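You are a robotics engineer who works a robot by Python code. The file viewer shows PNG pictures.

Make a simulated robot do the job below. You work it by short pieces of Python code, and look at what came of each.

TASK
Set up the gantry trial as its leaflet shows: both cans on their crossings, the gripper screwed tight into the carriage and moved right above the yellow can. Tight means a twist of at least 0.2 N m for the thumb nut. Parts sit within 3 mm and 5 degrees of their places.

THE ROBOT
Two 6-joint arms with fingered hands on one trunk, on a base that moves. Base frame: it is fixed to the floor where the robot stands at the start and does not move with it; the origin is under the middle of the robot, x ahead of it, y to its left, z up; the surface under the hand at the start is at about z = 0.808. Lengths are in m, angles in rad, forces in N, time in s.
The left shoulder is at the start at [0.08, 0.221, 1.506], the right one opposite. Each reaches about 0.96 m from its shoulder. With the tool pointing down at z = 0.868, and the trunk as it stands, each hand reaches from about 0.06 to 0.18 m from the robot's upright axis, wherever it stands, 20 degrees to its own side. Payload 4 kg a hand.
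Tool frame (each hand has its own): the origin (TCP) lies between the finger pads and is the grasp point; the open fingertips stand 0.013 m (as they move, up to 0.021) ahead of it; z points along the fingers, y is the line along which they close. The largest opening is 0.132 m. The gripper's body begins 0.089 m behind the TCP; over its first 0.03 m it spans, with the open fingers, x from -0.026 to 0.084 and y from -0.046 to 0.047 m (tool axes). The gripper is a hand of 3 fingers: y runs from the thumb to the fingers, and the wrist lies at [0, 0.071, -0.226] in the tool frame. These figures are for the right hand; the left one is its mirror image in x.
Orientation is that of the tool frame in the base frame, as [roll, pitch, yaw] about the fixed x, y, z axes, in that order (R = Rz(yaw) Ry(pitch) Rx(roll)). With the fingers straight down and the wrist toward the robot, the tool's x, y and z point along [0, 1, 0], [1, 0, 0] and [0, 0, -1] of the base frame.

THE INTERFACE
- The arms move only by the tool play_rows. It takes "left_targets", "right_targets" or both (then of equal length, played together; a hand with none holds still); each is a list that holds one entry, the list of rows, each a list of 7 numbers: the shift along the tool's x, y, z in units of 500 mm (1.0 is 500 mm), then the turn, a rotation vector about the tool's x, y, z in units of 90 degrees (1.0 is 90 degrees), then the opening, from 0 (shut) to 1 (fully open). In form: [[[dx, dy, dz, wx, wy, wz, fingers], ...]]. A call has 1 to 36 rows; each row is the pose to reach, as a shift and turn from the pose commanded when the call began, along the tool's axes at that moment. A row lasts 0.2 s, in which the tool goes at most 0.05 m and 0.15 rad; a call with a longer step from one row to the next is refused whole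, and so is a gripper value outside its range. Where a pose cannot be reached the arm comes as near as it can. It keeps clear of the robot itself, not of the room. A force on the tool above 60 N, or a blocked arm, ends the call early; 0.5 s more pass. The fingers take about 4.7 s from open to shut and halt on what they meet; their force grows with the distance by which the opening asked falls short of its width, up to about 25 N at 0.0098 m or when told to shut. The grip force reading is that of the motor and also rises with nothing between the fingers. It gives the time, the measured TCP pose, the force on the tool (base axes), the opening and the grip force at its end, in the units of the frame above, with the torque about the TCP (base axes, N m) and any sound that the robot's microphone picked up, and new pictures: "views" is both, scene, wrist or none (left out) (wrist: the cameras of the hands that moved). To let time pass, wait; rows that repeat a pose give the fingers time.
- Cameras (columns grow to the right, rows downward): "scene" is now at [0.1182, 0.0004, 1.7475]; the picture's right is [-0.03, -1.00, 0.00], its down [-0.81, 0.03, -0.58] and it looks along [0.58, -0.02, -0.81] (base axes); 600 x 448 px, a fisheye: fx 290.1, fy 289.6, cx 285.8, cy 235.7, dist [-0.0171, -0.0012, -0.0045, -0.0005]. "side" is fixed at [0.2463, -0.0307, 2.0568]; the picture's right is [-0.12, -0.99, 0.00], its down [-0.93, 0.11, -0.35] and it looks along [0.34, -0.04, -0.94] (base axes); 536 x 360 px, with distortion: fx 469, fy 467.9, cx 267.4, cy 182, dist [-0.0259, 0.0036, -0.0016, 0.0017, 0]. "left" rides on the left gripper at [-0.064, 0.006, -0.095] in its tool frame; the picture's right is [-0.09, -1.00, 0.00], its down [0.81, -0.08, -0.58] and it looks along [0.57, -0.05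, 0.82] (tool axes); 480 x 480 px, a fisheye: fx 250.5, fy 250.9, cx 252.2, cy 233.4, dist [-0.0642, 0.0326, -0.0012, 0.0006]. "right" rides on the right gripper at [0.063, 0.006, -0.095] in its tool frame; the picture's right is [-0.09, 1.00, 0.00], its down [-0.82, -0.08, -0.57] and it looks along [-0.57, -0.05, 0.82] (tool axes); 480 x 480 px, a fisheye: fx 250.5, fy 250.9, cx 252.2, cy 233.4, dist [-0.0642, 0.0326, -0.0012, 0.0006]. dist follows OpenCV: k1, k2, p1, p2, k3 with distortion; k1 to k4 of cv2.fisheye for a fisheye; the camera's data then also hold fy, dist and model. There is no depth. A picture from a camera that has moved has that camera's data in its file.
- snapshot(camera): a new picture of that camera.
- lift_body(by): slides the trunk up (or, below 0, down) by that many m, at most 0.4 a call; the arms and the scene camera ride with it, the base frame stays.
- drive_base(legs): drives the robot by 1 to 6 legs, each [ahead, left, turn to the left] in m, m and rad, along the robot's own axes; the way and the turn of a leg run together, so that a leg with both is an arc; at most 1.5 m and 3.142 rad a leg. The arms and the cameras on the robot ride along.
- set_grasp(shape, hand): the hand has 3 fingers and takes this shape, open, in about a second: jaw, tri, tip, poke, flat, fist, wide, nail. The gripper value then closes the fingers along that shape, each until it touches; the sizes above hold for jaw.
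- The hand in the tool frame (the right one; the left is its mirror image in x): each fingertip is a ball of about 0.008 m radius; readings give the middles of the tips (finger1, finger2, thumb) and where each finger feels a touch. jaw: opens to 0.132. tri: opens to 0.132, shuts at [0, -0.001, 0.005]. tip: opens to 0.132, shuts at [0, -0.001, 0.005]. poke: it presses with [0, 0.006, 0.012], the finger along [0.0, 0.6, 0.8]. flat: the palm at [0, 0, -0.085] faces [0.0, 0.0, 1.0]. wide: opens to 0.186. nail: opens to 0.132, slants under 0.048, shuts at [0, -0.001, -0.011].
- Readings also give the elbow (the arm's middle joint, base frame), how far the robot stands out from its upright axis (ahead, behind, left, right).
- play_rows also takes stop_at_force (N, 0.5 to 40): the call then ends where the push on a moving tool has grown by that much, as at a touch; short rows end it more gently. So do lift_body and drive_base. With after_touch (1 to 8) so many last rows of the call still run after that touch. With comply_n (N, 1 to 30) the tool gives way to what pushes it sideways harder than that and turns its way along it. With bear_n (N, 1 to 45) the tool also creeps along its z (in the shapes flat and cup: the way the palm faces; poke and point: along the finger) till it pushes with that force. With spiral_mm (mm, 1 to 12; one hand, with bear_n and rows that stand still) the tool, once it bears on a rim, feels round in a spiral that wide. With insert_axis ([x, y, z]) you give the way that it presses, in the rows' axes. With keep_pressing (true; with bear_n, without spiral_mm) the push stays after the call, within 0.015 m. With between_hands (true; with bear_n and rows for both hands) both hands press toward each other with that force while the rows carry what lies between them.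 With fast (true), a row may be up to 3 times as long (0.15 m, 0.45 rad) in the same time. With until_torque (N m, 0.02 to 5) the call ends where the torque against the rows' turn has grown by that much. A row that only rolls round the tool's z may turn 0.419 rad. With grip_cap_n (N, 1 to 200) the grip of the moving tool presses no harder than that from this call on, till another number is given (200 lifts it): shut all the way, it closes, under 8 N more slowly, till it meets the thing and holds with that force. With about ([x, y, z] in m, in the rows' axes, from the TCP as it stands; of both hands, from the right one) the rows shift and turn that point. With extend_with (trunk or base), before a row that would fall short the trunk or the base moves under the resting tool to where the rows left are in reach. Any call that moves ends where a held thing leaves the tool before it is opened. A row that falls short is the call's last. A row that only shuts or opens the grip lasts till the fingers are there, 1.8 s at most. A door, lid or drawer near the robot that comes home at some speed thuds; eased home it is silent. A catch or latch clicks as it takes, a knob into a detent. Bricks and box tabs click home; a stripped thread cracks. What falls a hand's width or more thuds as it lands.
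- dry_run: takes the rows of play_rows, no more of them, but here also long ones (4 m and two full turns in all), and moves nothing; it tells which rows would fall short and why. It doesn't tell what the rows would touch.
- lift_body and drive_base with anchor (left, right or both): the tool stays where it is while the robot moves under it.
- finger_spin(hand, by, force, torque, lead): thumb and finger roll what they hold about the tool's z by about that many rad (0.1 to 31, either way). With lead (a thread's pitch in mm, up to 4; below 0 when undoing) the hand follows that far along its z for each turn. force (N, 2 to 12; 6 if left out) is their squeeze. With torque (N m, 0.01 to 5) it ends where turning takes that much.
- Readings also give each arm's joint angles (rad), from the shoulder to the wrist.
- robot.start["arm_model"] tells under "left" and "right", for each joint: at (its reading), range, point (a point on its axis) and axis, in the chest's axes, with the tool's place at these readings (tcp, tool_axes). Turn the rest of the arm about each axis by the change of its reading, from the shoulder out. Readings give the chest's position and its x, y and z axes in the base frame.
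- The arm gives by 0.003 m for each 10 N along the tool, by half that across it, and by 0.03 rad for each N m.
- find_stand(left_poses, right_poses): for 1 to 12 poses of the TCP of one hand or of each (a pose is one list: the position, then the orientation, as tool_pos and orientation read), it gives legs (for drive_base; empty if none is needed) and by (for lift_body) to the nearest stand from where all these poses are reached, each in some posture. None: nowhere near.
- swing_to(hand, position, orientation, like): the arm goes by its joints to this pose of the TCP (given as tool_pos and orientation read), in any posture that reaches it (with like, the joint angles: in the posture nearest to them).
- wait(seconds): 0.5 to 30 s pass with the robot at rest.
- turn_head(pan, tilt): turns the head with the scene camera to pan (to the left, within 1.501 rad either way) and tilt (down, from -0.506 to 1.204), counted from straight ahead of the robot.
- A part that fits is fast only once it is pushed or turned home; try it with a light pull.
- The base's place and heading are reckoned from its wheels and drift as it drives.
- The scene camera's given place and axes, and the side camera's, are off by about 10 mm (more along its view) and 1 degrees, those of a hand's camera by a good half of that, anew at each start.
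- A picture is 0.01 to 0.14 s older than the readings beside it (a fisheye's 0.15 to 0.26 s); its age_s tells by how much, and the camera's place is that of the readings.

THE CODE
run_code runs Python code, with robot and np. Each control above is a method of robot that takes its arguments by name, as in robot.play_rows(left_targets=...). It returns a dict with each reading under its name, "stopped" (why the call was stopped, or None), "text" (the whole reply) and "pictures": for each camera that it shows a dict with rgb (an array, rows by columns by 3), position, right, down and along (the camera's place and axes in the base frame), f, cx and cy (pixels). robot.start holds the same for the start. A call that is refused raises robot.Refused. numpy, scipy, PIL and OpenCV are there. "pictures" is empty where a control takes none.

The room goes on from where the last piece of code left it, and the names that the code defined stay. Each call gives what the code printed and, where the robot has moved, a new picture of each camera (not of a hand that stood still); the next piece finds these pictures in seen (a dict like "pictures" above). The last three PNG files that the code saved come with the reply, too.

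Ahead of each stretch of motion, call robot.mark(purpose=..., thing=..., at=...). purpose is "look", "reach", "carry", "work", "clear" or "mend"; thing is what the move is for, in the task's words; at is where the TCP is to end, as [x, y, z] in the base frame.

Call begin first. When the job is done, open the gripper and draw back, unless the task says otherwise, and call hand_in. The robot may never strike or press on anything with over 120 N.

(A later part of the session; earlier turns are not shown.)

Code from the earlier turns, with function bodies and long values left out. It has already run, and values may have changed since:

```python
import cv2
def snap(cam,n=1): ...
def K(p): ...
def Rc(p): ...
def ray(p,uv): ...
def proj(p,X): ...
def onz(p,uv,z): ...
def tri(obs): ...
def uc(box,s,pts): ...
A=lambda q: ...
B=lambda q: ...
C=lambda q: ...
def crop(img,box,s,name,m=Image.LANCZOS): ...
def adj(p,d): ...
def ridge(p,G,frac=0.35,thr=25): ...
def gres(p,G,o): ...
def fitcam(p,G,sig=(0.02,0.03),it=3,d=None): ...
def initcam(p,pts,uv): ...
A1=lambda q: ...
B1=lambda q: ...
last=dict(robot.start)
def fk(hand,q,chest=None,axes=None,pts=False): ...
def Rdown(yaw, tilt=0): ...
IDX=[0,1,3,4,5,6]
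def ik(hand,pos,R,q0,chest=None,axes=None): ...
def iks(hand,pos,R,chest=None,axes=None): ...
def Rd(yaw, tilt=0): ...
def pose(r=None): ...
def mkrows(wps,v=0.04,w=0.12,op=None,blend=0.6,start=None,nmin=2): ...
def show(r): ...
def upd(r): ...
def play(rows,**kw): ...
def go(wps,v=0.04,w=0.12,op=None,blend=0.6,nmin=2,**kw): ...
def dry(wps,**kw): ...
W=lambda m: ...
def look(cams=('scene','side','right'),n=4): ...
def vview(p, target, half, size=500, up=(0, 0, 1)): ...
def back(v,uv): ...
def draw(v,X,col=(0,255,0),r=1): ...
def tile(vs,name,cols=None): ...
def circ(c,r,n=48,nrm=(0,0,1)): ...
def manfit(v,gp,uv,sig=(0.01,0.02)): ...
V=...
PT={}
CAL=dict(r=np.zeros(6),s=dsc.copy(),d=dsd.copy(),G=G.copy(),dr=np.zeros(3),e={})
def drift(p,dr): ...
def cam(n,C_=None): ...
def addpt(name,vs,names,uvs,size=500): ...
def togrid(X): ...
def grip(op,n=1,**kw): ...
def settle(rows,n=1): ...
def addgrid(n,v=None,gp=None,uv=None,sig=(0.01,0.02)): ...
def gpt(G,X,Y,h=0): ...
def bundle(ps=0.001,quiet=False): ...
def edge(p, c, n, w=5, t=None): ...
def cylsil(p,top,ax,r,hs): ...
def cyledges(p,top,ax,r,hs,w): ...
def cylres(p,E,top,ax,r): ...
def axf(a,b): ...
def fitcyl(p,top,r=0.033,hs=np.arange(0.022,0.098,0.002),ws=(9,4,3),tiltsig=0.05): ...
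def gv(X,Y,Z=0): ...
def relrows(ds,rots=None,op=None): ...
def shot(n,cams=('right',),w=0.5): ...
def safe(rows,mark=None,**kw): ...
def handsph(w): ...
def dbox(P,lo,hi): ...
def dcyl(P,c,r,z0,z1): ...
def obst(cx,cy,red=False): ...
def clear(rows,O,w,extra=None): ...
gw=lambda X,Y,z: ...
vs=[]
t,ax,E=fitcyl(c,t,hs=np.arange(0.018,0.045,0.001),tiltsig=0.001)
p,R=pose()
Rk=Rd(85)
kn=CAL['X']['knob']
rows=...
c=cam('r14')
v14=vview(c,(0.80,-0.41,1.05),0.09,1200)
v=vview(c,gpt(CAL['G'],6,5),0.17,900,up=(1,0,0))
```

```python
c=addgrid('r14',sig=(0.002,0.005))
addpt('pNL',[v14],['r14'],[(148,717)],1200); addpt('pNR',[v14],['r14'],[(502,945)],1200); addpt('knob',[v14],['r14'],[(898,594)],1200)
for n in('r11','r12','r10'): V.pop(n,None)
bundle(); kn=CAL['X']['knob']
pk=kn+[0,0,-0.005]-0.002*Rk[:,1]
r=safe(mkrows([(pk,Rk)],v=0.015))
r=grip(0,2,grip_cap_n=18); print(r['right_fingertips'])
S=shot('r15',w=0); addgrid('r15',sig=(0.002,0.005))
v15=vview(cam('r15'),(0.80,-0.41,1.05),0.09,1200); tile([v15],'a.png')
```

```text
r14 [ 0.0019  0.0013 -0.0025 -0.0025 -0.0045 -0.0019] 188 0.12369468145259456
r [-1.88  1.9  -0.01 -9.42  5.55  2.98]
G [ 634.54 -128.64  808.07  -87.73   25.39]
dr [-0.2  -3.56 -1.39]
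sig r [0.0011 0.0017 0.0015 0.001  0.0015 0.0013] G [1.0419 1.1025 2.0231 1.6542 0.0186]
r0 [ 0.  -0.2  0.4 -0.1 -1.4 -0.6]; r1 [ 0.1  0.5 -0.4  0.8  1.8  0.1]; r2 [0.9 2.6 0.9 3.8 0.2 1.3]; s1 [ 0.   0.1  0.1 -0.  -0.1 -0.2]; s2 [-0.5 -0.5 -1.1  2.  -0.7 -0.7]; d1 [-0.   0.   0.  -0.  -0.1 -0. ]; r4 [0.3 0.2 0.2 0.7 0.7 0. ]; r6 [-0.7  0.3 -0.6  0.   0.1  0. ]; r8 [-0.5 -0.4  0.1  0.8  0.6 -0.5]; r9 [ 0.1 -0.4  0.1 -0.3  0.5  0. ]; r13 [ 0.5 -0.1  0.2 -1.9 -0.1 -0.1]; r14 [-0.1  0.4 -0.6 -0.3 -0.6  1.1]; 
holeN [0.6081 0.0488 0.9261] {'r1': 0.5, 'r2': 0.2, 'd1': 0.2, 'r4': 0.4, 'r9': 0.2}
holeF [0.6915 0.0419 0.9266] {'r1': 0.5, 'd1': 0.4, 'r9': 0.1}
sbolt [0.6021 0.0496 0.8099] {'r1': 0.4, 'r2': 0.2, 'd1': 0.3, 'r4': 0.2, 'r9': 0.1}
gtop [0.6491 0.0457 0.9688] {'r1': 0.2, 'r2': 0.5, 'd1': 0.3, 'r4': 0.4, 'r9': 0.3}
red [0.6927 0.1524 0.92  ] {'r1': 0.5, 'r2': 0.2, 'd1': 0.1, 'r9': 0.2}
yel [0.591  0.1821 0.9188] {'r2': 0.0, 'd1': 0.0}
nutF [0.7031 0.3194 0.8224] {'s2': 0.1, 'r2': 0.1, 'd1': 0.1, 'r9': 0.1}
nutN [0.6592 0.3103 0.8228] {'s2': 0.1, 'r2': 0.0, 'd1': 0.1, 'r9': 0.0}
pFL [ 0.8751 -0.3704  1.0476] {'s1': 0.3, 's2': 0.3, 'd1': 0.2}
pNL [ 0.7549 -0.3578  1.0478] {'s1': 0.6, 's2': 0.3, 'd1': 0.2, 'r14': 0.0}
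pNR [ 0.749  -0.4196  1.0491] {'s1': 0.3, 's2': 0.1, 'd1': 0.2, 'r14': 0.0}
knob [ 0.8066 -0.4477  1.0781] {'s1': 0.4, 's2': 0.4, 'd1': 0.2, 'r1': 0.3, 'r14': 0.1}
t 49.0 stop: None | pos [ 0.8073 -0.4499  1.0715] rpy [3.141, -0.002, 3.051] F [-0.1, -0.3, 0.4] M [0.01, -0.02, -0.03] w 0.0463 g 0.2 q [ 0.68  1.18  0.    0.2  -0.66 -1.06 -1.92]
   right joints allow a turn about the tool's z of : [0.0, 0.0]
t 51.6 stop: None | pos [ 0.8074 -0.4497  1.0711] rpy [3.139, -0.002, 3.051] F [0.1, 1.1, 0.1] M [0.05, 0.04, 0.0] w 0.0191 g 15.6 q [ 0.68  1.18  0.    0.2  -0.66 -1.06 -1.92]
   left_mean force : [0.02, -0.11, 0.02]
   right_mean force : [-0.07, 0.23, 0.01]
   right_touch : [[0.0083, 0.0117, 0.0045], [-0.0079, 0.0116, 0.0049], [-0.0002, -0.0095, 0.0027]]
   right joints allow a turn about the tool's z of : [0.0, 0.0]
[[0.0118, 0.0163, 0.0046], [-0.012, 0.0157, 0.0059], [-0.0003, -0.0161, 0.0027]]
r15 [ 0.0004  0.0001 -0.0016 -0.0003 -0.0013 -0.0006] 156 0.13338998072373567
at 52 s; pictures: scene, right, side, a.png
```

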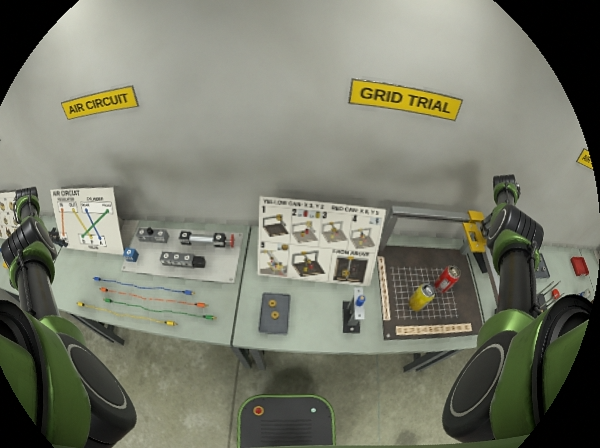

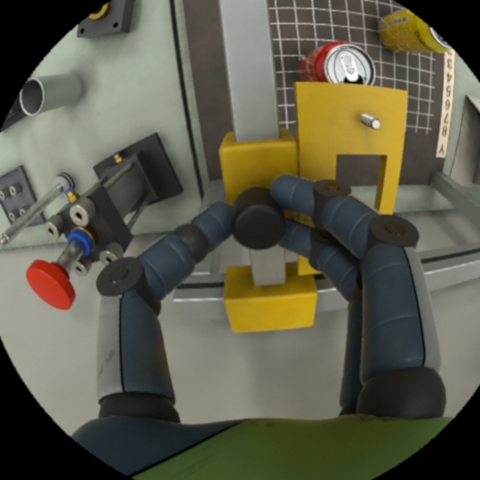

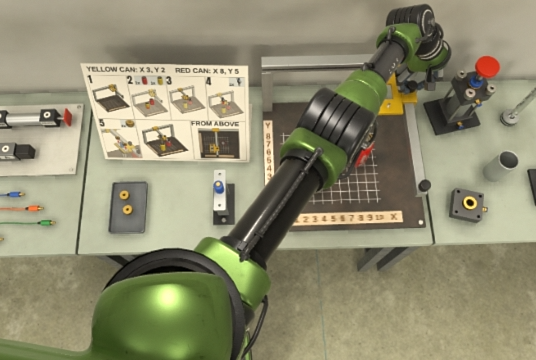

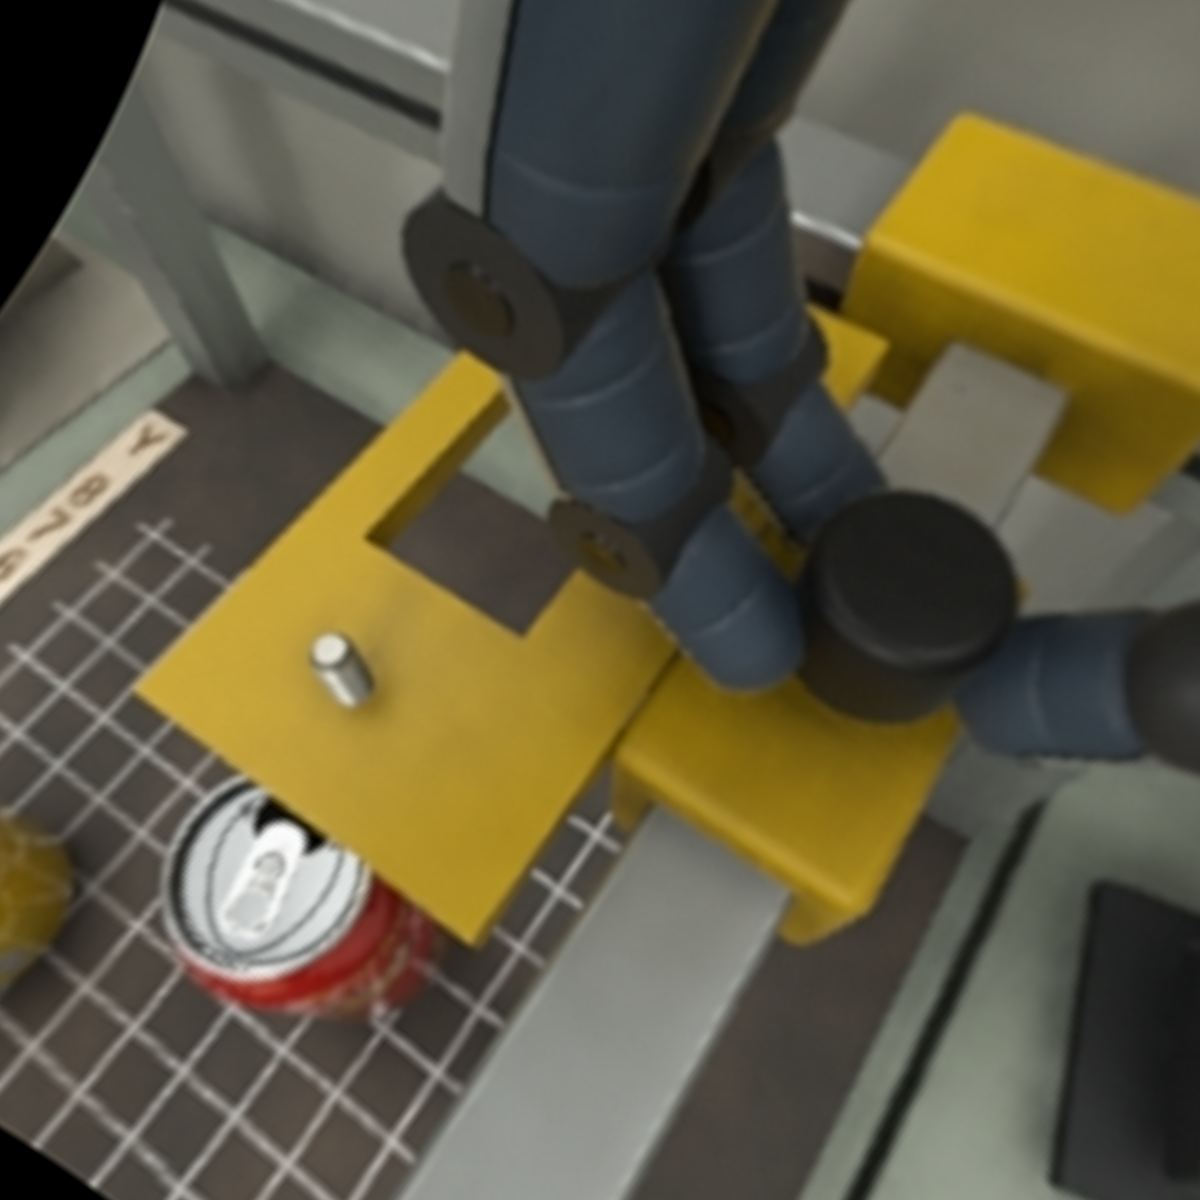

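```python
c14=addgrid('r14',sig=(0.002,0.005)); zp=1.0484
for nm,uv in dict(wNL=(359,548),wNR=(527,648),pFR=(888,308),pNL=(148,717),pNR=(502,945),studbase=(368,708)).items():
    print(nm,togrid(onz(c14,back(v14,uv),zp)[0]))
for h in(0.012,0.014,0.016): print('studtop',h,togrid(onz(c14,back(v14,(346,679)),zp+h)[0]))
w0=(togrid(onz(c14,back(v14,(359,548)),zp)[0])+togrid(onz(c14,back(v14,(527,648)),zp)[0]))[0]/2
y0=(togrid(onz(c14,back(v14,(888,308)),zp)[0])+togrid(onz(c14,back(v14,(502,945)),zp)[0]))[1]/2
print(w0,y0)
D=np.array([76.4+3-w0,50.5+3-y0]); p,R=pose()
rows=relrows([gv(*(D*s)) for s in np.r_[0.01,np.linspace(0.03,1,24)]])
r=safe(rows,('work','carriage',p+gv(*D)),stop_at_force=20)
S=shot('r16',('right','scene','side')); c=addgrid('r16',sig=(0.002,0.005))
v16=vview(c,gw(w0+D[0],y0+D[1],zp)+gv(20,-10),0.09,1200); tile([v16],'a.png')
```

```text
r14 [ 0.0018  0.0006 -0.0016 -0.0016 -0.0037 -0.0032] 188 0.12370404262453594
wNL [227.2138 178.1933 240.3263]
wNR [258.5521 177.7527 240.3263]
pFR [278.6694 261.6585 240.3263]
pNL [216.3908 139.842  240.3263]
pNR [278.6351 139.5013 240.3263]
studbase [243.388  157.6725 240.3263]
studtop 0.012 [242.2546 157.8343 252.3263]
studtop 0.014 [242.9675 157.5299 254.3263]
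studtop 0.016 [243.6805 157.2255 256.3263]
242.88294923054477 200.57989891444333
t 61.0 stop: None | pos [ 0.6734 -0.2734  1.0714] rpy [3.14, 0.002, 3.049] F [3.6, -4.5, 0.0] M [0.01, 0.02, 0.01] w 0.018 g 18.2 q [ 0.57  0.34  0.    1.74 -0.61 -1.69 -2.24]
   right_touch : [[0.008, 0.011, 0.0051], [-0.0077, 0.0112, 0.0052], [-0.0001, -0.0109, 0.0023]]
   right joints allow a turn about the tool's z of : [0.524, -0.698]
t 61.5 stop: None | pos [ 0.6733 -0.2733  1.0713] rpy [3.14, 0.002, 3.049] F [3.0, -4.7, 0.5] M [-0.03, 0.0, -0.02] w 0.0181 g 17.7 q [ 0.57  0.34  0.    1.74 -0.61 -1.69 -2.25]
   left_mean force : [-0.01, -0.11, 0.01]
   right_mean force : [3.76, -4.3, -0.35]
   right_touch : [[0.0074, 0.0111, 0.0044], [-0.0074, 0.0105, 0.0049], [0.0, -0.0106, 0.0032]]
r16 [-0.0004 -0.0004  0.0002 -0.0006 -0.0002  0.001 ] 64 0.14480207030991457
at 62 s; pictures: scene, right, side, a.png
```

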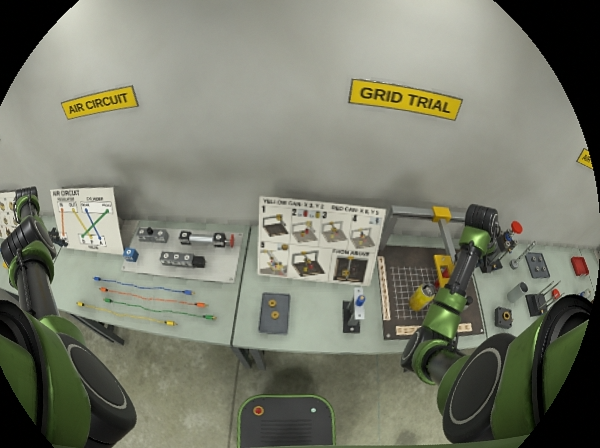

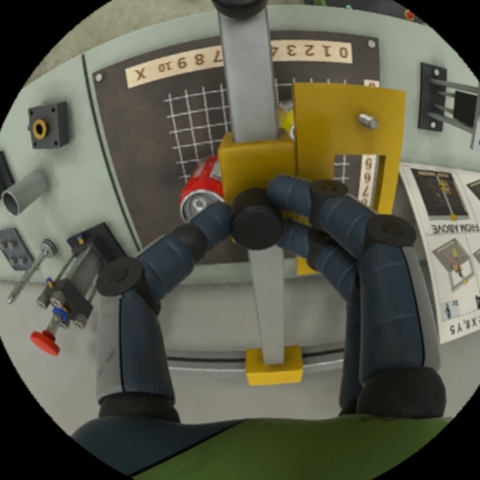

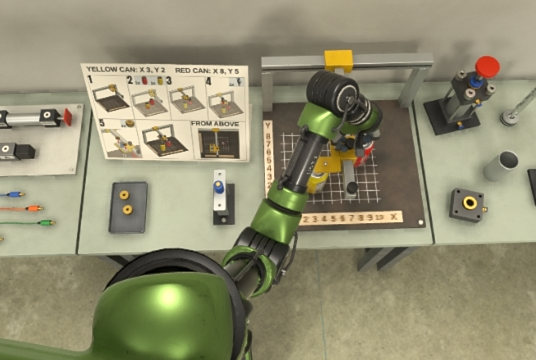

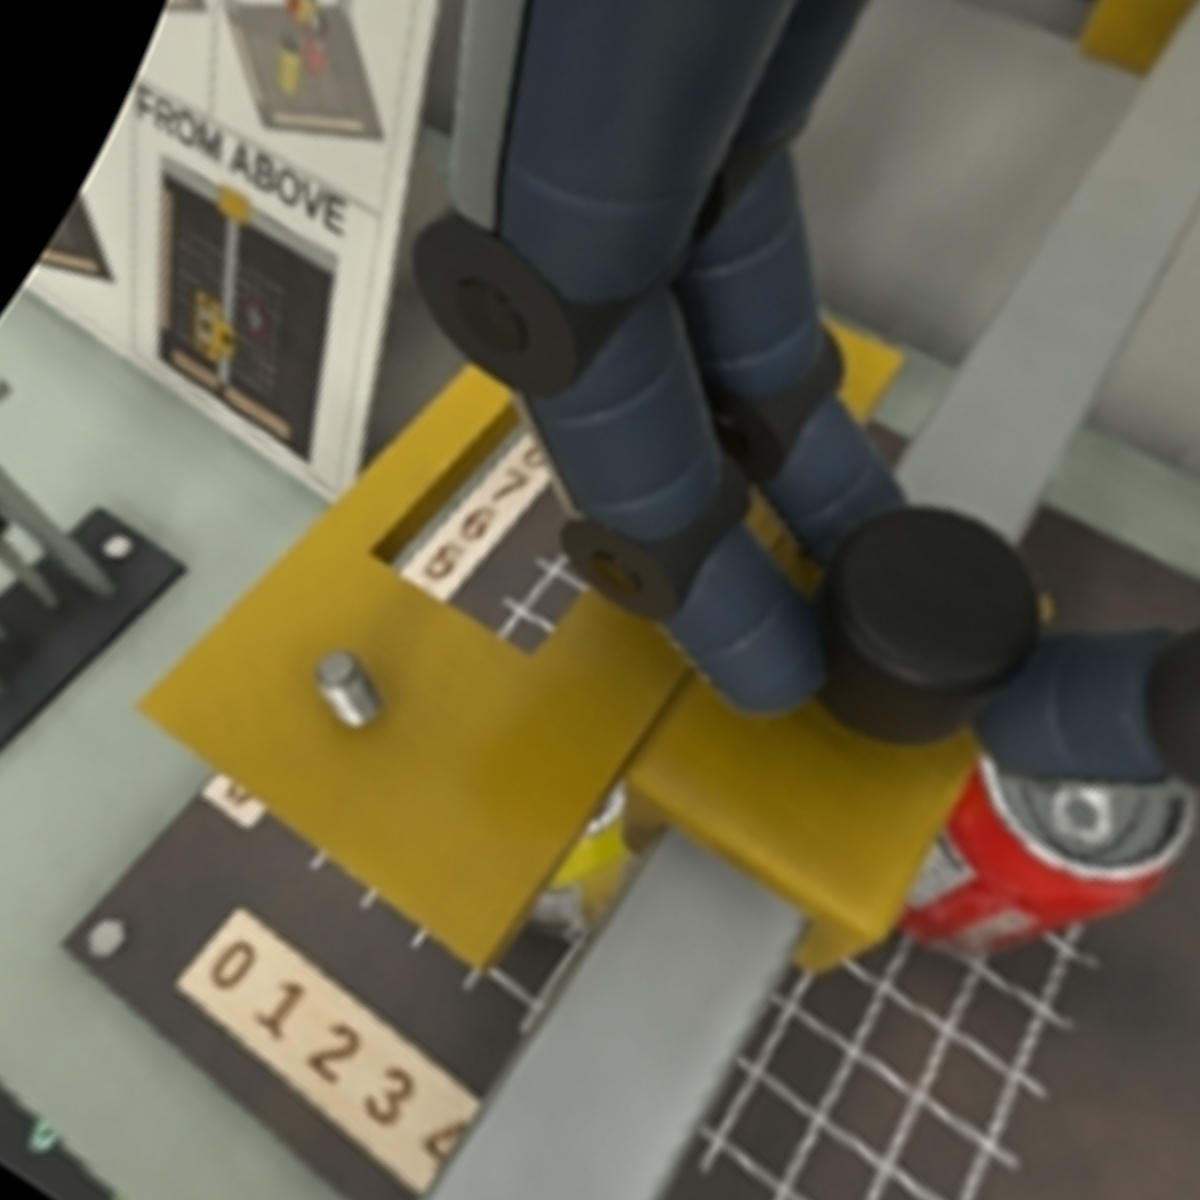

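```python
def blob(n,X,rad,bright=True,size=120):
    v=vview(cam(n),X,rad*2.2,size,up=(1,0,0.3)); g=v['rgb'].astype(float).mean(2); g=g if bright else 255-g
    yy,xx=np.mgrid[:size,:size]; c=np.array([size/2,size/2])
    for i in range(4):
        m=np.hypot(xx-c[0],yy-c[1])<size/2/2.2*1.6; lo,hi=np.percentile(g[m],20),np.percentile(g[m],95); w=np.clip((g-(lo+0.4*(hi-lo)))/(0.2*(hi-lo)),0,1)*m
        c=np.array([(w*xx).sum(),(w*yy).sum()])/w.sum()
    cv2.circle(v['rgb'],(int(c[0]),int(c[1])),1,(255,0,0),-1); return back(v,c)[0],v
vs=[]
for nm,uv,ns in(('bL',(371,44),('r0','r1','d1','r16')),('bR',(99,76),('r0','r1','d1','r16'))):
    X=onz(cam('r16'),uv,0.811)[0]
    for n in ns: u,v=blob(n,X,0.006); PT.setdefault(nm,{})[n]=u; vs.append(v)
u,v=blob('r16',CAL['X']['sbolt'],0.006); PT['sbolt']['r16']=u; vs.append(v)
tile(vs,'a.png',5)
bundle(quiet=True); c16=cam('r16')
Q=dict(wNL=(371,550),wNR=(531,656),pFR=(903,355),pNL=(137,707),pNR=(483,971),studbase=(360,710))
for cc in (c,c16):
    q={nm:togrid(onz(cc,back(v16,uv),CAL['G'][2]+0.2403)[0]) for nm,uv in Q.items()}; print(q)
    print('centre',(q['wNL']+q['wNR'])[0]/2,(q['pFR']+q['pNR'])[1]/2,togrid(onz(cc,back(v16,(337,668)),CAL['G'][2]+0.2543)[0]))
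```

```text
r [-1.91  1.55 -0.04 -9.23  5.69  2.9 ]
G [ 634.33 -128.61  807.75  -87.37   25.39]
dr [-0.47 -3.97 -1.2 ]
sig r [0.0011 0.0014 0.0013 0.001  0.0013 0.0012] G [0.9569 1.0912 1.6146 1.5584 0.018 ]
r0 [-0.  -0.3  0.6 -0.1 -1.2 -0.6]; r1 [0.2 0.4 0.  0.2 2.  0.1]; r2 [0.9 2.5 0.8 3.6 0.4 1.2]; s1 [ 0.   0.1  0.1 -0.  -0.1 -0.2]; s2 [-0.5 -0.4 -1.2  1.8 -0.6 -0.8]; d1 [-0.   0.   0.  -0.  -0.1 -0. ]; r4 [0.3 0.2 0.2 0.7 0.8 0.1]; r6 [-0.7  0.3 -0.6 -0.1  0.3 -0.1]; r8 [-0.4 -0.4  0.2  0.7  0.8 -0.6]; r9 [ 0.1 -0.4  0.1 -0.3  0.6 -0. ]; r13 [ 0.5 -0.1  0.3 -2.1  0.1 -0.2]; r14 [-0.1  0.4 -0.4 -0.6 -0.5  1. ]; r15 [-0.1  0.1 -0.5  0.7  0.2  0.3]; r16 [ 0.1  0.1  0.1  0.1 -0.9  0.1]; 
{'wNL': array([ 64.971,  31.203, 240.3  ]), 'wNR': array([ 96.197 ,  30.5222, 240.3   ]), 'pFR': array([115.9634, 114.4072, 240.3   ]), 'pNL': array([ 54.7647,  -7.1493, 240.3   ]), 'pNR': array([116.5364,  -7.2685, 240.3   ]), 'studbase': array([ 81.1706,  10.2032, 240.3   ])}
centre 80.58401798491056 53.56931565777384 [ 81.2963  10.5413 254.3   ]
{'wNL': array([ 64.5796,  31.1373, 240.3   ]), 'wNR': array([ 95.8172,  30.4807, 240.3   ]), 'pFR': array([115.5735, 114.3919, 240.3   ]), 'pNL': array([ 54.3661,  -7.2454, 240.3   ]), 'pNR': array([116.1844,  -7.335 , 240.3   ]), 'studbase': array([ 80.7839,  10.1365, 240.3   ])}
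centre 80.19840296799946 53.52840990932654 [ 80.8892  10.4907 254.3   ]
at 62 s; pictures: a.png
```

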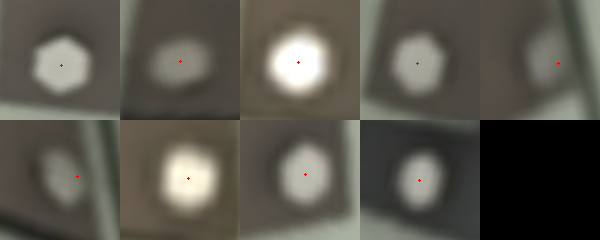

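```python
del PT['bR']['r0'],PT['bR']['r1']
r=play(relrows([gv(-4.1*s,-2.8*s) for s in(0.3,0.65,0.9,1)]),stop_at_force=15)
S=shot('r17'); CAL['e']['r17']=CAL['e']['r16'].copy(); c17=addgrid('r17',sig=(0.002,0.002)); c16=addgrid('r16',sig=(0.002,0.002))
print(togrid(c17['position'])-togrid(c16['position']),togrid(cam('r17')['position'])-togrid(cam('r16')['position']))
def track(a,b,uv,w=15):
    g=lambda n:cv2.cvtColor(V[n][0]['rgb'],cv2.COLOR_RGB2GRAY)
    return cv2.calcOpticalFlowPyrLK(g(a),g(b),np.float32(uv).reshape(-1,1,2),None,winSize=(w,w),maxLevel=1)[0].reshape(-1,2)
u=back(v16,(348,690)); print('stud shift in picture',track('r16','r17',u,21)-u)
```

```text
t 62.7 stop: None | pos [ 0.6723 -0.2691  1.0722] rpy [3.14, 0.002, 3.049] F [3.8, -4.5, -1.3] M [-0.01, 0.02, 0.01] w 0.0181 g 18.3 q [ 0.56  0.33  0.    1.76 -0.61 -1.69 -2.25]
   right_touch : [[0.0082, 0.0112, 0.0053], [-0.008, 0.0107, 0.0051], [-0.0002, -0.0103, 0.0033]]
   right joints allow a turn about the tool's z of : [0.524, -0.698]
t 63.2 stop: None | pos [ 0.6723 -0.2688  1.0722] rpy [3.14, 0.002, 3.049] F [3.0, -4.7, -0.1] M [-0.01, 0.03, -0.01] w 0.0181 g 18.0 q [ 0.56  0.33  0.    1.76 -0.61 -1.69 -2.24]
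   left_mean force : [-0.05, -0.4, -0.02]
   right_mean force : [2.89, -4.21, 0.18]
   right_touch : [[0.0079, 0.0104, 0.0054], [-0.0082, 0.0112, 0.0049], [0.0003, -0.0109, 0.0032]]
r17 [-0.0004 -0.0008  0.0004  0.0003  0.0002  0.0002] 67 0.14177997477447876
r16 [-0.0001 -0.0002  0.0004 -0.0002  0.0001  0.0004] 64 0.14513735529073601
[-4.0188 -2.97   -0.0133] [-4.1979 -2.4785  0.3989]
stud shift in picture [[ 0.0475 -0.0247]]
at 63 s; pictures: scene, right, side
```

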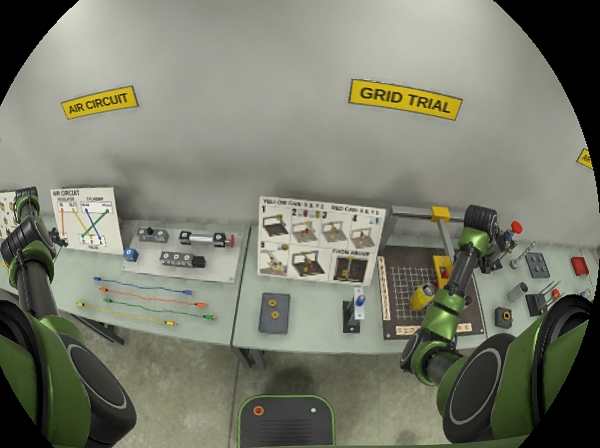

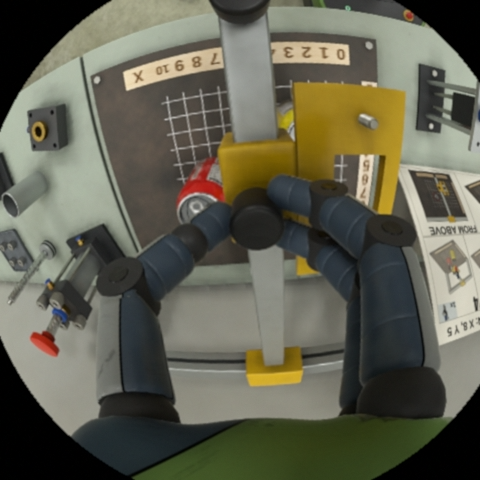

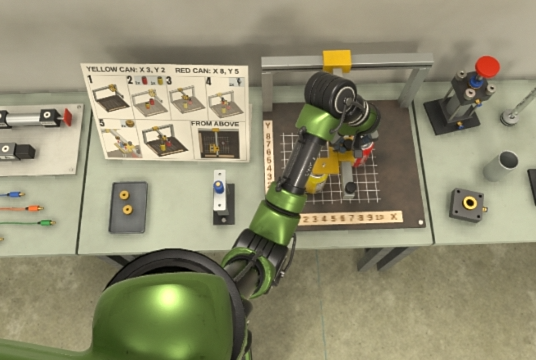

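```python
gt=CAL['X']['gtop']; print(gt,CAL['X']['holeN'],CAL['X']['holeF'])
for yaw in(85,105,120,130):
  for n,pp in(('gp',np.r_[gt[:2],0.951]),('gu',np.r_[gt[:2],1.07]),('mid',gw(-20,45,1.19)),('cu',gw(76.5,50.4,1.19)),('cd',gw(76.5,50.4,1.078))):
    q,e=ik('right',pp,Rd(yaw),last['right_joint angles']); print(yaw,n,np.round(q[IDX],2),round(e,3))
robot.mark(purpose='clear',thing='carriage',at=(pose()[0]+[0,0,0.035]).tolist())
r=grip(W(0.046),1)
p,R=pose(); Rg=Rd(120); pre=gt+[0,0,0.028]
rows=mkrows([(p+[0,0,0.04],R,0.02),((0.66,-0.12,1.11),Rd(102)),(pre+[0,-0.005,0.035],Rg),(pre,Rg,0.025)],v=0.04)
clear(rows,obst(76.5,50.4,True),0.046)
r=safe(rows,('reach','gripper',np.r_[gt[:2],0.951]))
S=shot('r18',('right','scene','side')); c=cam('r18')
v18=vview(c,gt-[0,0,0.045],0.075,1100); draw(v18,[CAL['X'][a] for a in('gtop','holeN','holeF','sbolt')],r=2); tile([v18],'a.png')
```

```text
[0.649  0.0457 0.9685] [0.6079 0.0488 0.9258] [0.6913 0.0419 0.9263]
85 gp [-0.16  0.02  1.79 -0.73 -1.92 -1.54] 0.0
85 gu [-0.13  0.05  2.06 -0.8  -2.01 -1.78] 0.04
85 mid [ 0.23  0.33  2.07 -0.83 -2.01 -2.27] 0.037
85 cu [ 0.44  0.45  1.96 -0.73 -2.01 -2.38] 0.001
85 cd [ 0.44  0.29  1.84 -0.67 -1.79 -2.18] 0.0
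105 gp [-0.17 -0.04  1.86 -0.7  -1.7  -1.8 ] 0.0
105 gu [-0.17  0.06  2.11 -0.77 -1.96 -2.05] 0.0
105 mid [ 0.24  0.35  2.14 -0.67 -2.   -2.52] 0.0
105 cu [ 0.46  0.41  2.04 -0.53 -1.89 -2.62] 0.0
105 cd [ 0.46  0.24  1.91 -0.5  -1.63 -2.46] 0.0
120 gp [-0.16 -0.09  1.91 -0.64 -1.54 -2.01] 0.0
120 gu [-0.16  0.01  2.17 -0.67 -1.82 -2.23] 0.0
120 mid [ 0.27  0.32  2.19 -0.5  -1.93 -2.69] 0.0
120 cu [ 0.5   0.39  2.08 -0.36 -1.83 -2.8 ] 0.0
120 cd [ 0.5   0.21  1.95 -0.34 -1.54 -2.69] 0.0
130 gp [-0.14 -0.12  1.94 -0.58 -1.43 -2.16] 0.0
130 gu [-0.14 -0.01  2.2  -0.59 -1.73 -2.36] 0.0
130 mid [ 0.3   0.31  2.21 -0.38 -1.89 -2.8 ] 0.0
130 cu [ 0.52  0.38  2.09 -0.23 -1.8  -2.92] 0.0
130 cd [ 0.52  0.2   1.96 -0.22 -1.49 -2.85] 0.0
t 65.8 stop: None | pos [ 0.673  -0.2695  1.0711] rpy [3.14, 0.0, 3.049] F [1.1, 1.0, 0.7] M [0.04, 0.02, 0.01] w 0.0463 g 0.1 q [ 0.56  0.34  0.    1.75 -0.61 -1.69 -2.24]
   left_mean force : [-0.03, 0.18, -0.09]
   right_mean force : [0.81, -0.91, -0.38]
   right joints allow a turn about the tool's z of : [0.524, -0.698]
{'plate': (15, 0, 0), 'ycar': (13, 0, 0), 'rail': (23, 0, 0), 'beam': (208, 0, 1), 'yel': (134, 0, 0), 'stand': (21, 13, 10), 'knob': (5, 0, 5), 'red': (143, 0, 10)}
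t 69.0 stop: None | pos [0.6485 0.047  0.9986] rpy [3.138, -0.002, -2.621] F [-0.6, -0.6, -0.5] M [-0.01, -0.01, -0.01] w 0.0463 g 0.1 q [-0.15 -0.07  0.    2.04 -0.64 -1.65 -2.1 ]
   right joints allow a turn about the tool's z of : [0.524, -0.873]
t 69.5 stop: None | pos [0.6485 0.0472 0.9985] rpy [3.138, -0.002, -2.621] F [-0.8, -0.3, -0.6] M [0.02, 0.0, 0.03] w 0.0463 g 0.1 q [-0.15 -0.07  0.    2.04 -0.64 -1.65 -2.1 ]
   left_mean force : [0.26, -0.15, 0.39]
   right_mean force : [0.06, -0.33, 0.39]
at 69 s; pictures: scene, right, side, a.png
```

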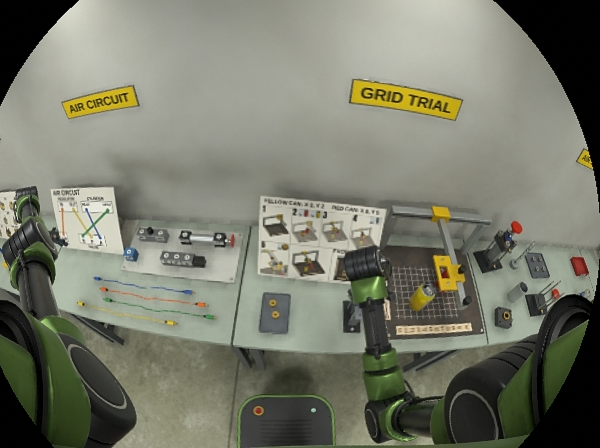

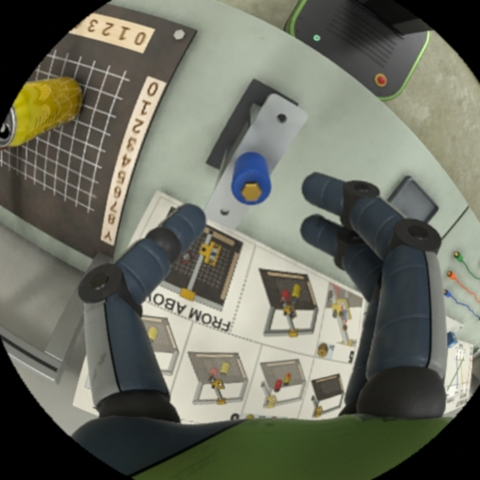

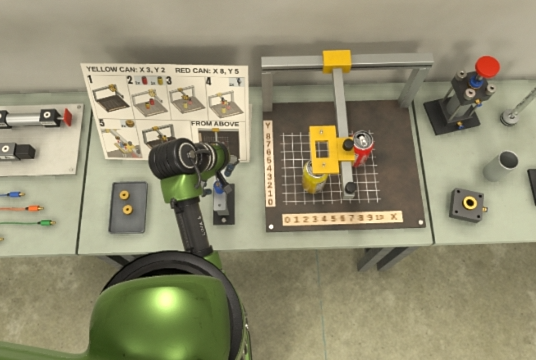

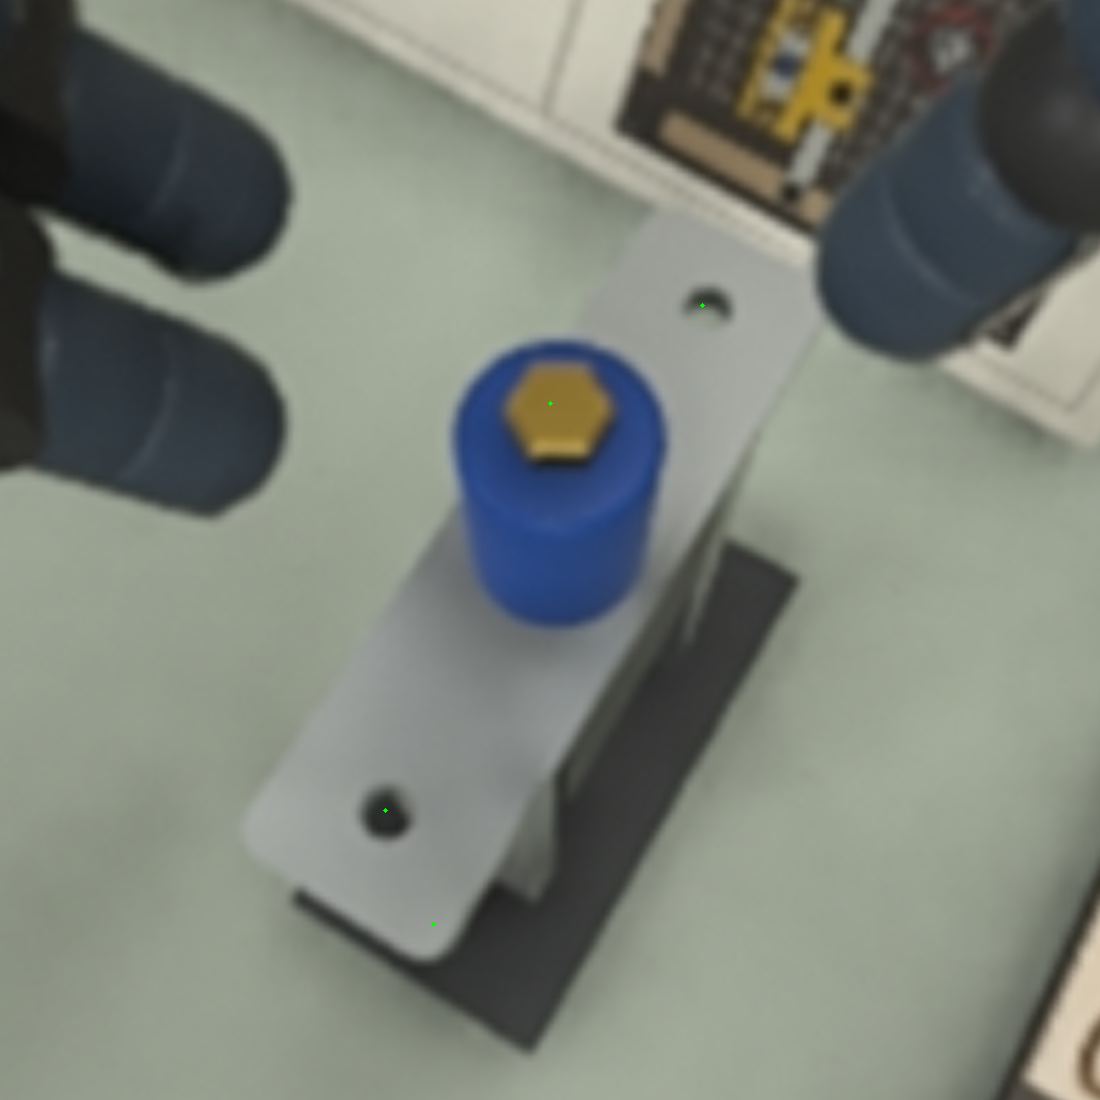

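```python
addgrid('r18',sig=(0.002,0.005))
addpt('gtop',[v18],['r18'],[(559,404)],1100); addpt('holeN',[v18],['r18'],[(387,812)],1100); addpt('holeF',[v18],['r18'],[(708,307)],1100)
PT['bL']['r18']=blob('r18',CAL['X']['bL'],0.006)[0]
for n in('r15','r6'): V.pop(n,None)
bundle(quiet=True)
for a in('gtop','holeN','holeF'): print(a,CAL['X'][a],togrid(CAL['X'][a]))
# gripper finger tips from the r9 view: intersect with the vertical mid-plane of the flange
v9=vview(adj(V['r9'][0],np.array([-1.79,2.76,0.56,-8.57,5.41,2.68])/1000),(0.65,0.046,0.89),0.09,1000)
def onplane(p,uv,X0,n): d=ray(p,uv)[0]; return p['position']+d*((X0-p['position'])@n)/(d@n)
gt=CAL['X']['gtop']
for nm,uv,off in(('tipN',(530,742),-5),('tipF',(448,692),-5),('bodyN',(558,652),-12),('bodyF',(362,548),-12),('bodyNtop',(578,503),-12)):
    print(nm,togrid(onplane(cam('r9'),back(v9,uv),gt+gv(off,0),gv(1000,0))))
gc=(gt+(CAL['X']['holeN']+CAL['X']['holeF'])/2)/2
pg=np.r_[gc[:2],0.9545]-0.002*Rg[:,1]
r=safe(mkrows([(pg,Rg)],v=0.015))
r=grip(0,2,grip_cap_n=16); print(r['right_fingertips'])
S=shot('r19'); c=addgrid('r19',sig=(0.002,0.005))
v19=vview(c,gt-[0,0,0.045],0.075,1100); draw(v19,[CAL['X'][a] for a in('gtop','holeN','holeF','sbolt')],r=2); tile([v19],'a.png')
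```

```text
r18 [ 0.0008  0.0011  0.0002  0.0039  0.0004 -0.0003] 166 0.11692393828527607
r [-2.01  2.03  0.28 -8.8   5.11  3.01]
G [ 634.72 -128.96  808.11  -87.85   25.39]
dr [ 0.1  -3.67 -1.35]
sig r [0.0009 0.0012 0.0011 0.0011 0.0013 0.0012] G [0.8112 0.9522 1.3647 1.528  0.0184]
r0 [ 0.1 -0.1  0.3 -0.7 -1.1 -0.4]; r1 [ 0.2  0.4 -0.6  0.5  1.9  0.1]; r2 [0.7 2.5 0.7 3.2 0.6 1.1]; s1 [ 0.   0.1  0.1 -0.1 -0.1 -0.2]; s2 [-0.4 -0.5 -1.   2.2 -0.7 -0.8]; d1 [-0.   0.   0.  -0.  -0.1 -0. ]; r4 [0.1 0.2 0.1 0.7 0.5 0.3]; r8 [-0.6 -0.4  0.   0.4  0.8 -0.5]; r9 [ 0.1 -0.3  0.  -0.7  0.7 -0.2]; r13 [ 0.4 -0.1  0.2 -2.3  0.2 -0.1]; r14 [-0.2  0.5 -0.7 -0.6 -0.3  1.1]; r16 [-0.2  0.   0.  -0.2 -0.4  0.2]; r17 [-0.2 -0.3  0.1  0.9 -0.7  0.1]; r18 [ 0.3  0.3 -0.1  1.4  0.2 -0.4]; 
gtop [0.6496 0.0452 0.9687] [-174.8088   -0.4678  160.6087]
holeN [0.6082 0.0486 0.9262] [-174.5602  -41.9631  118.059 ]
holeF [0.6918 0.0415 0.9264] [-174.762    41.8725  118.3246]
tipN [-179.8088  -11.744     8.9766]
tipF [-179.8088   11.1118    8.3488]
bodyN [-186.8088  -21.3013   63.5975]
bodyF [-186.8088   24.7527   59.9298]
bodyNtop [-186.8088  -22.9463  106.4334]
t 70.9 stop: None | pos [0.6496 0.0425 0.9526] rpy [-3.14, 0.004, -2.612] F [-0.1, -0.2, -0.2] M [0.02, -0.01, 0.01] w 0.0463 g 0.1 q [-0.14 -0.1   0.    1.93 -0.64 -1.53 -2.03]
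   right joints allow a turn about the tool's z of : [0.698, -0.873]
t 73.3 stop: None | pos [0.6496 0.0426 0.9521] rpy [3.141, 0.004, -2.612] F [0.0, 0.0, -0.7] M [0.05, -0.01, -0.01] w 0.0183 g 13.1 q [-0.14 -0.1   0.    1.93 -0.64 -1.53 -2.03]
   left_mean force : [0.0, -0.12, -0.21]
   right_mean force : [0.07, -0.09, 0.1]
   right_touch : [[0.0067, 0.0123, 0.0045], [-0.0085, 0.0137, 0.0049], [-0.001, -0.0083, 0.003]]
   right joints allow a turn about the tool's z of : [0.698, -0.873]
[[0.0124, 0.0163, 0.0046], [-0.0119, 0.0176, 0.0046], [0.0, -0.0153, 0.0025]]
t 73.8 stop: None | pos [0.6495 0.0425 0.9523] rpy [-3.14, 0.004, -2.612] F [1.2, 0.1, 0.8] M [0.01, 0.02, -0.01] w 0.0171 g 14.7 q [-0.14 -0.1   0.    1.93 -0.64 -1.53 -2.03]
   left_mean force : [0.1, -0.17, 0.04]
   right_mean force : [0.22, 0.03, 0.11]
   right_touch : [[0.0068, 0.0121, 0.0047], [-0.0076, 0.0121, 0.0053], [-0.0005, -0.0073, 0.0029]]
r19 [-0.0008  0.0002  0.0007  0.0029  0.0009 -0.001 ] 150 0.13303709157605895
at 74 s; pictures: scene, right, side, a.png
```

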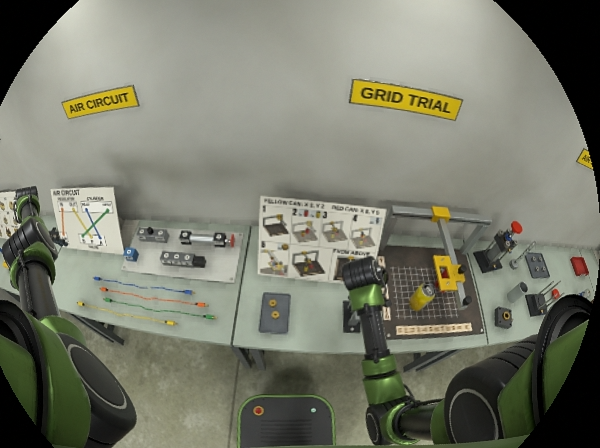

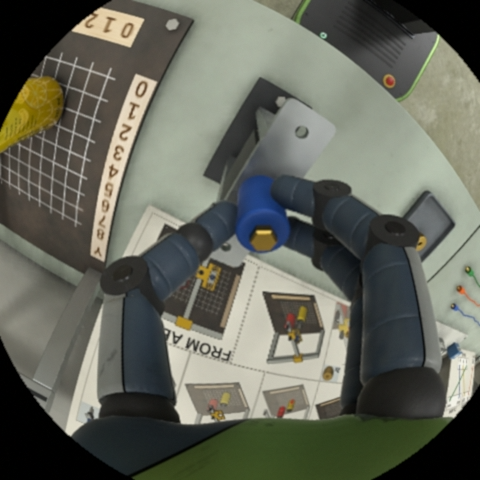

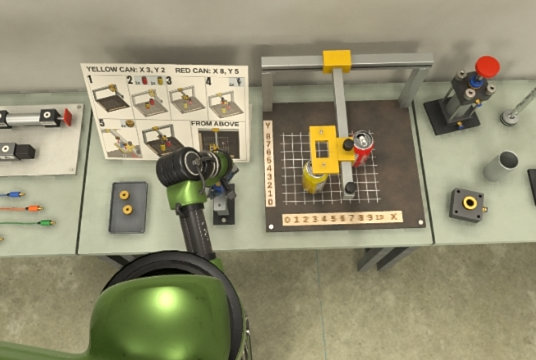

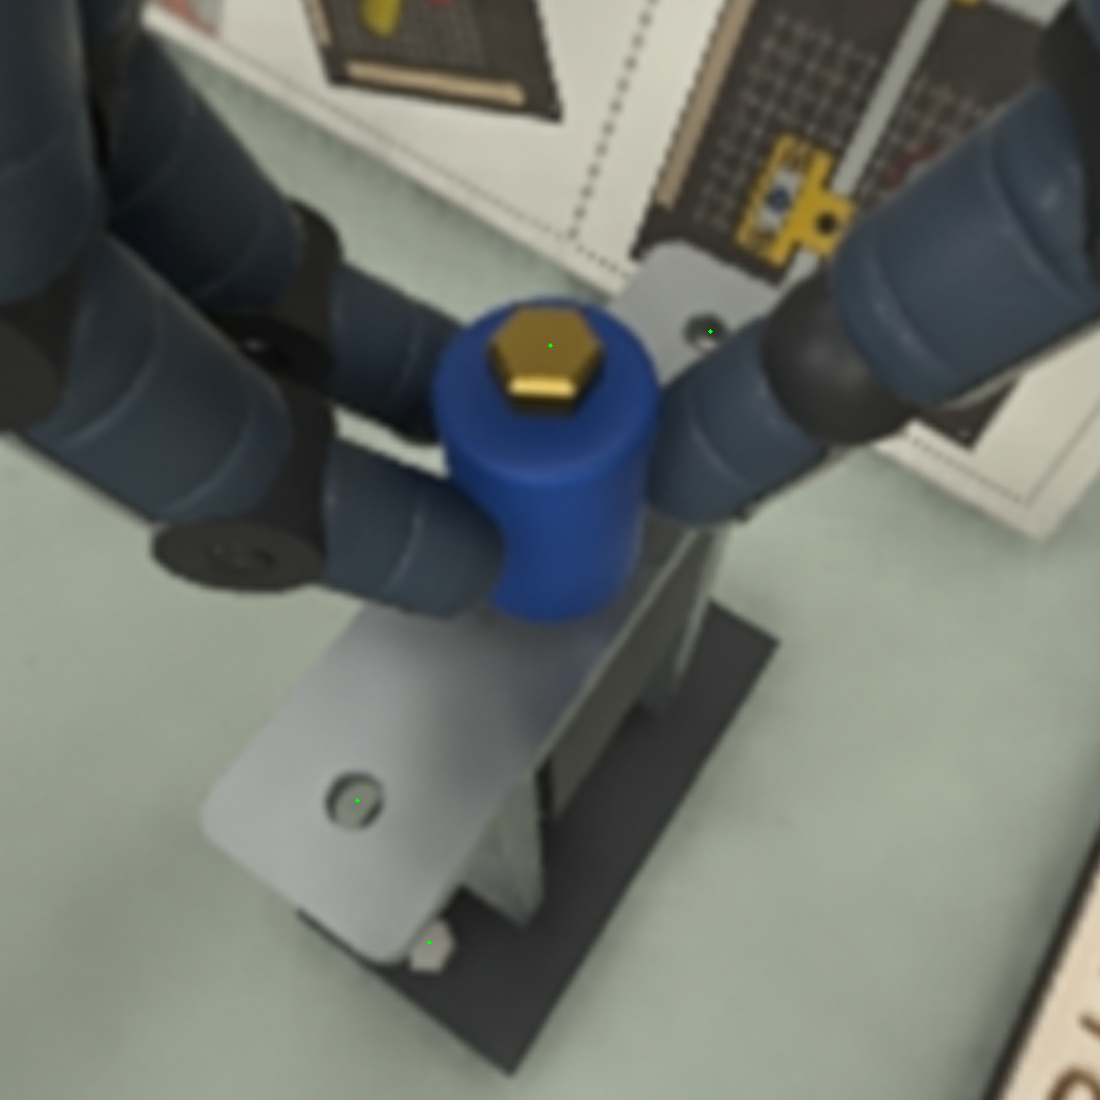

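```python
p,R=pose(); pg0=p.copy(); g0=togrid(gc); off=togrid(p)-g0
pt=gw(76.5+off[0],50.4+off[1],1.198)
rows=mkrows([(p+[0,0,0.06],R,0.012),(p+[0,0,0.13],R,0.025),(gw(-110,20,1.17),R),(gw(-10,48,1.205),R),(pt,R,0.022)],v=0.032)
r=safe(rows,('carry','gripper',np.r_[pt[:2],1.08]))
S=shot('r20',('right','scene','side')); c=addgrid('r20',sig=(0.002,0.005)); p,R=S['pose']
u=back(v19,[(355,801),(547,345)]); print('in-hand shift px',track('r19','r20',u,15)-u)
v20=vview(c,gw(76.5,50.4,1.09),0.1,1200); tile([v20],'a.png')
V['s20']=(S['scene'],'s',0,None); V['d20']=(S['side'],'d',1,None)
tile([vview(cam(n),gw(76.5,50.4,1.1),0.12,600) for n in('s20','d20')],'b.png'); del V['s20'],V['d20']
```

```text
t 78.6 stop: None | pos [ 0.6788 -0.2114  1.1992] rpy [3.141, 0.004, -2.612] F [-0.7, -0.3, -2.9] M [-0.01, -0.05, 0.02] w 0.0174 g 15.9 q [ 0.52  0.41  0.    2.09 -0.34 -1.85 -2.82]
   right_touch : [[0.0073, 0.0121, 0.005], [-0.0085, 0.0123, 0.0054], [-0.0012, -0.0089, 0.0035]]
   right joints allow a turn about the tool's z of : [0.524, -0.175]
t 79.1 stop: None | pos [ 0.6779 -0.212   1.2   ] rpy [-3.14, 0.004, -2.612] F [0.1, -0.1, -2.4] M [-0.04, -0.03, -0.01] w 0.0173 g 16.7 q [ 0.52  0.41  0.    2.09 -0.34 -1.85 -2.82]
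   left_mean force : [0.28, -0.29, 0.06]
   right_mean force : [-0.09, 0.23, -2.45]
   right_touch : [[0.0071, 0.0123, 0.0049], [-0.0078, 0.0135, 0.0049], [-0.001, -0.0083, 0.0028]]
r20 [-0.0001  0.0002 -0.0009  0.0006 -0.0001  0.001 ] 59 0.1276000778839372
in-hand shift px [[24.9925 -3.1265]
 [ 0.8438  0.0393]]
at 79 s; pictures: scene, right, side, a.png, b.png
```

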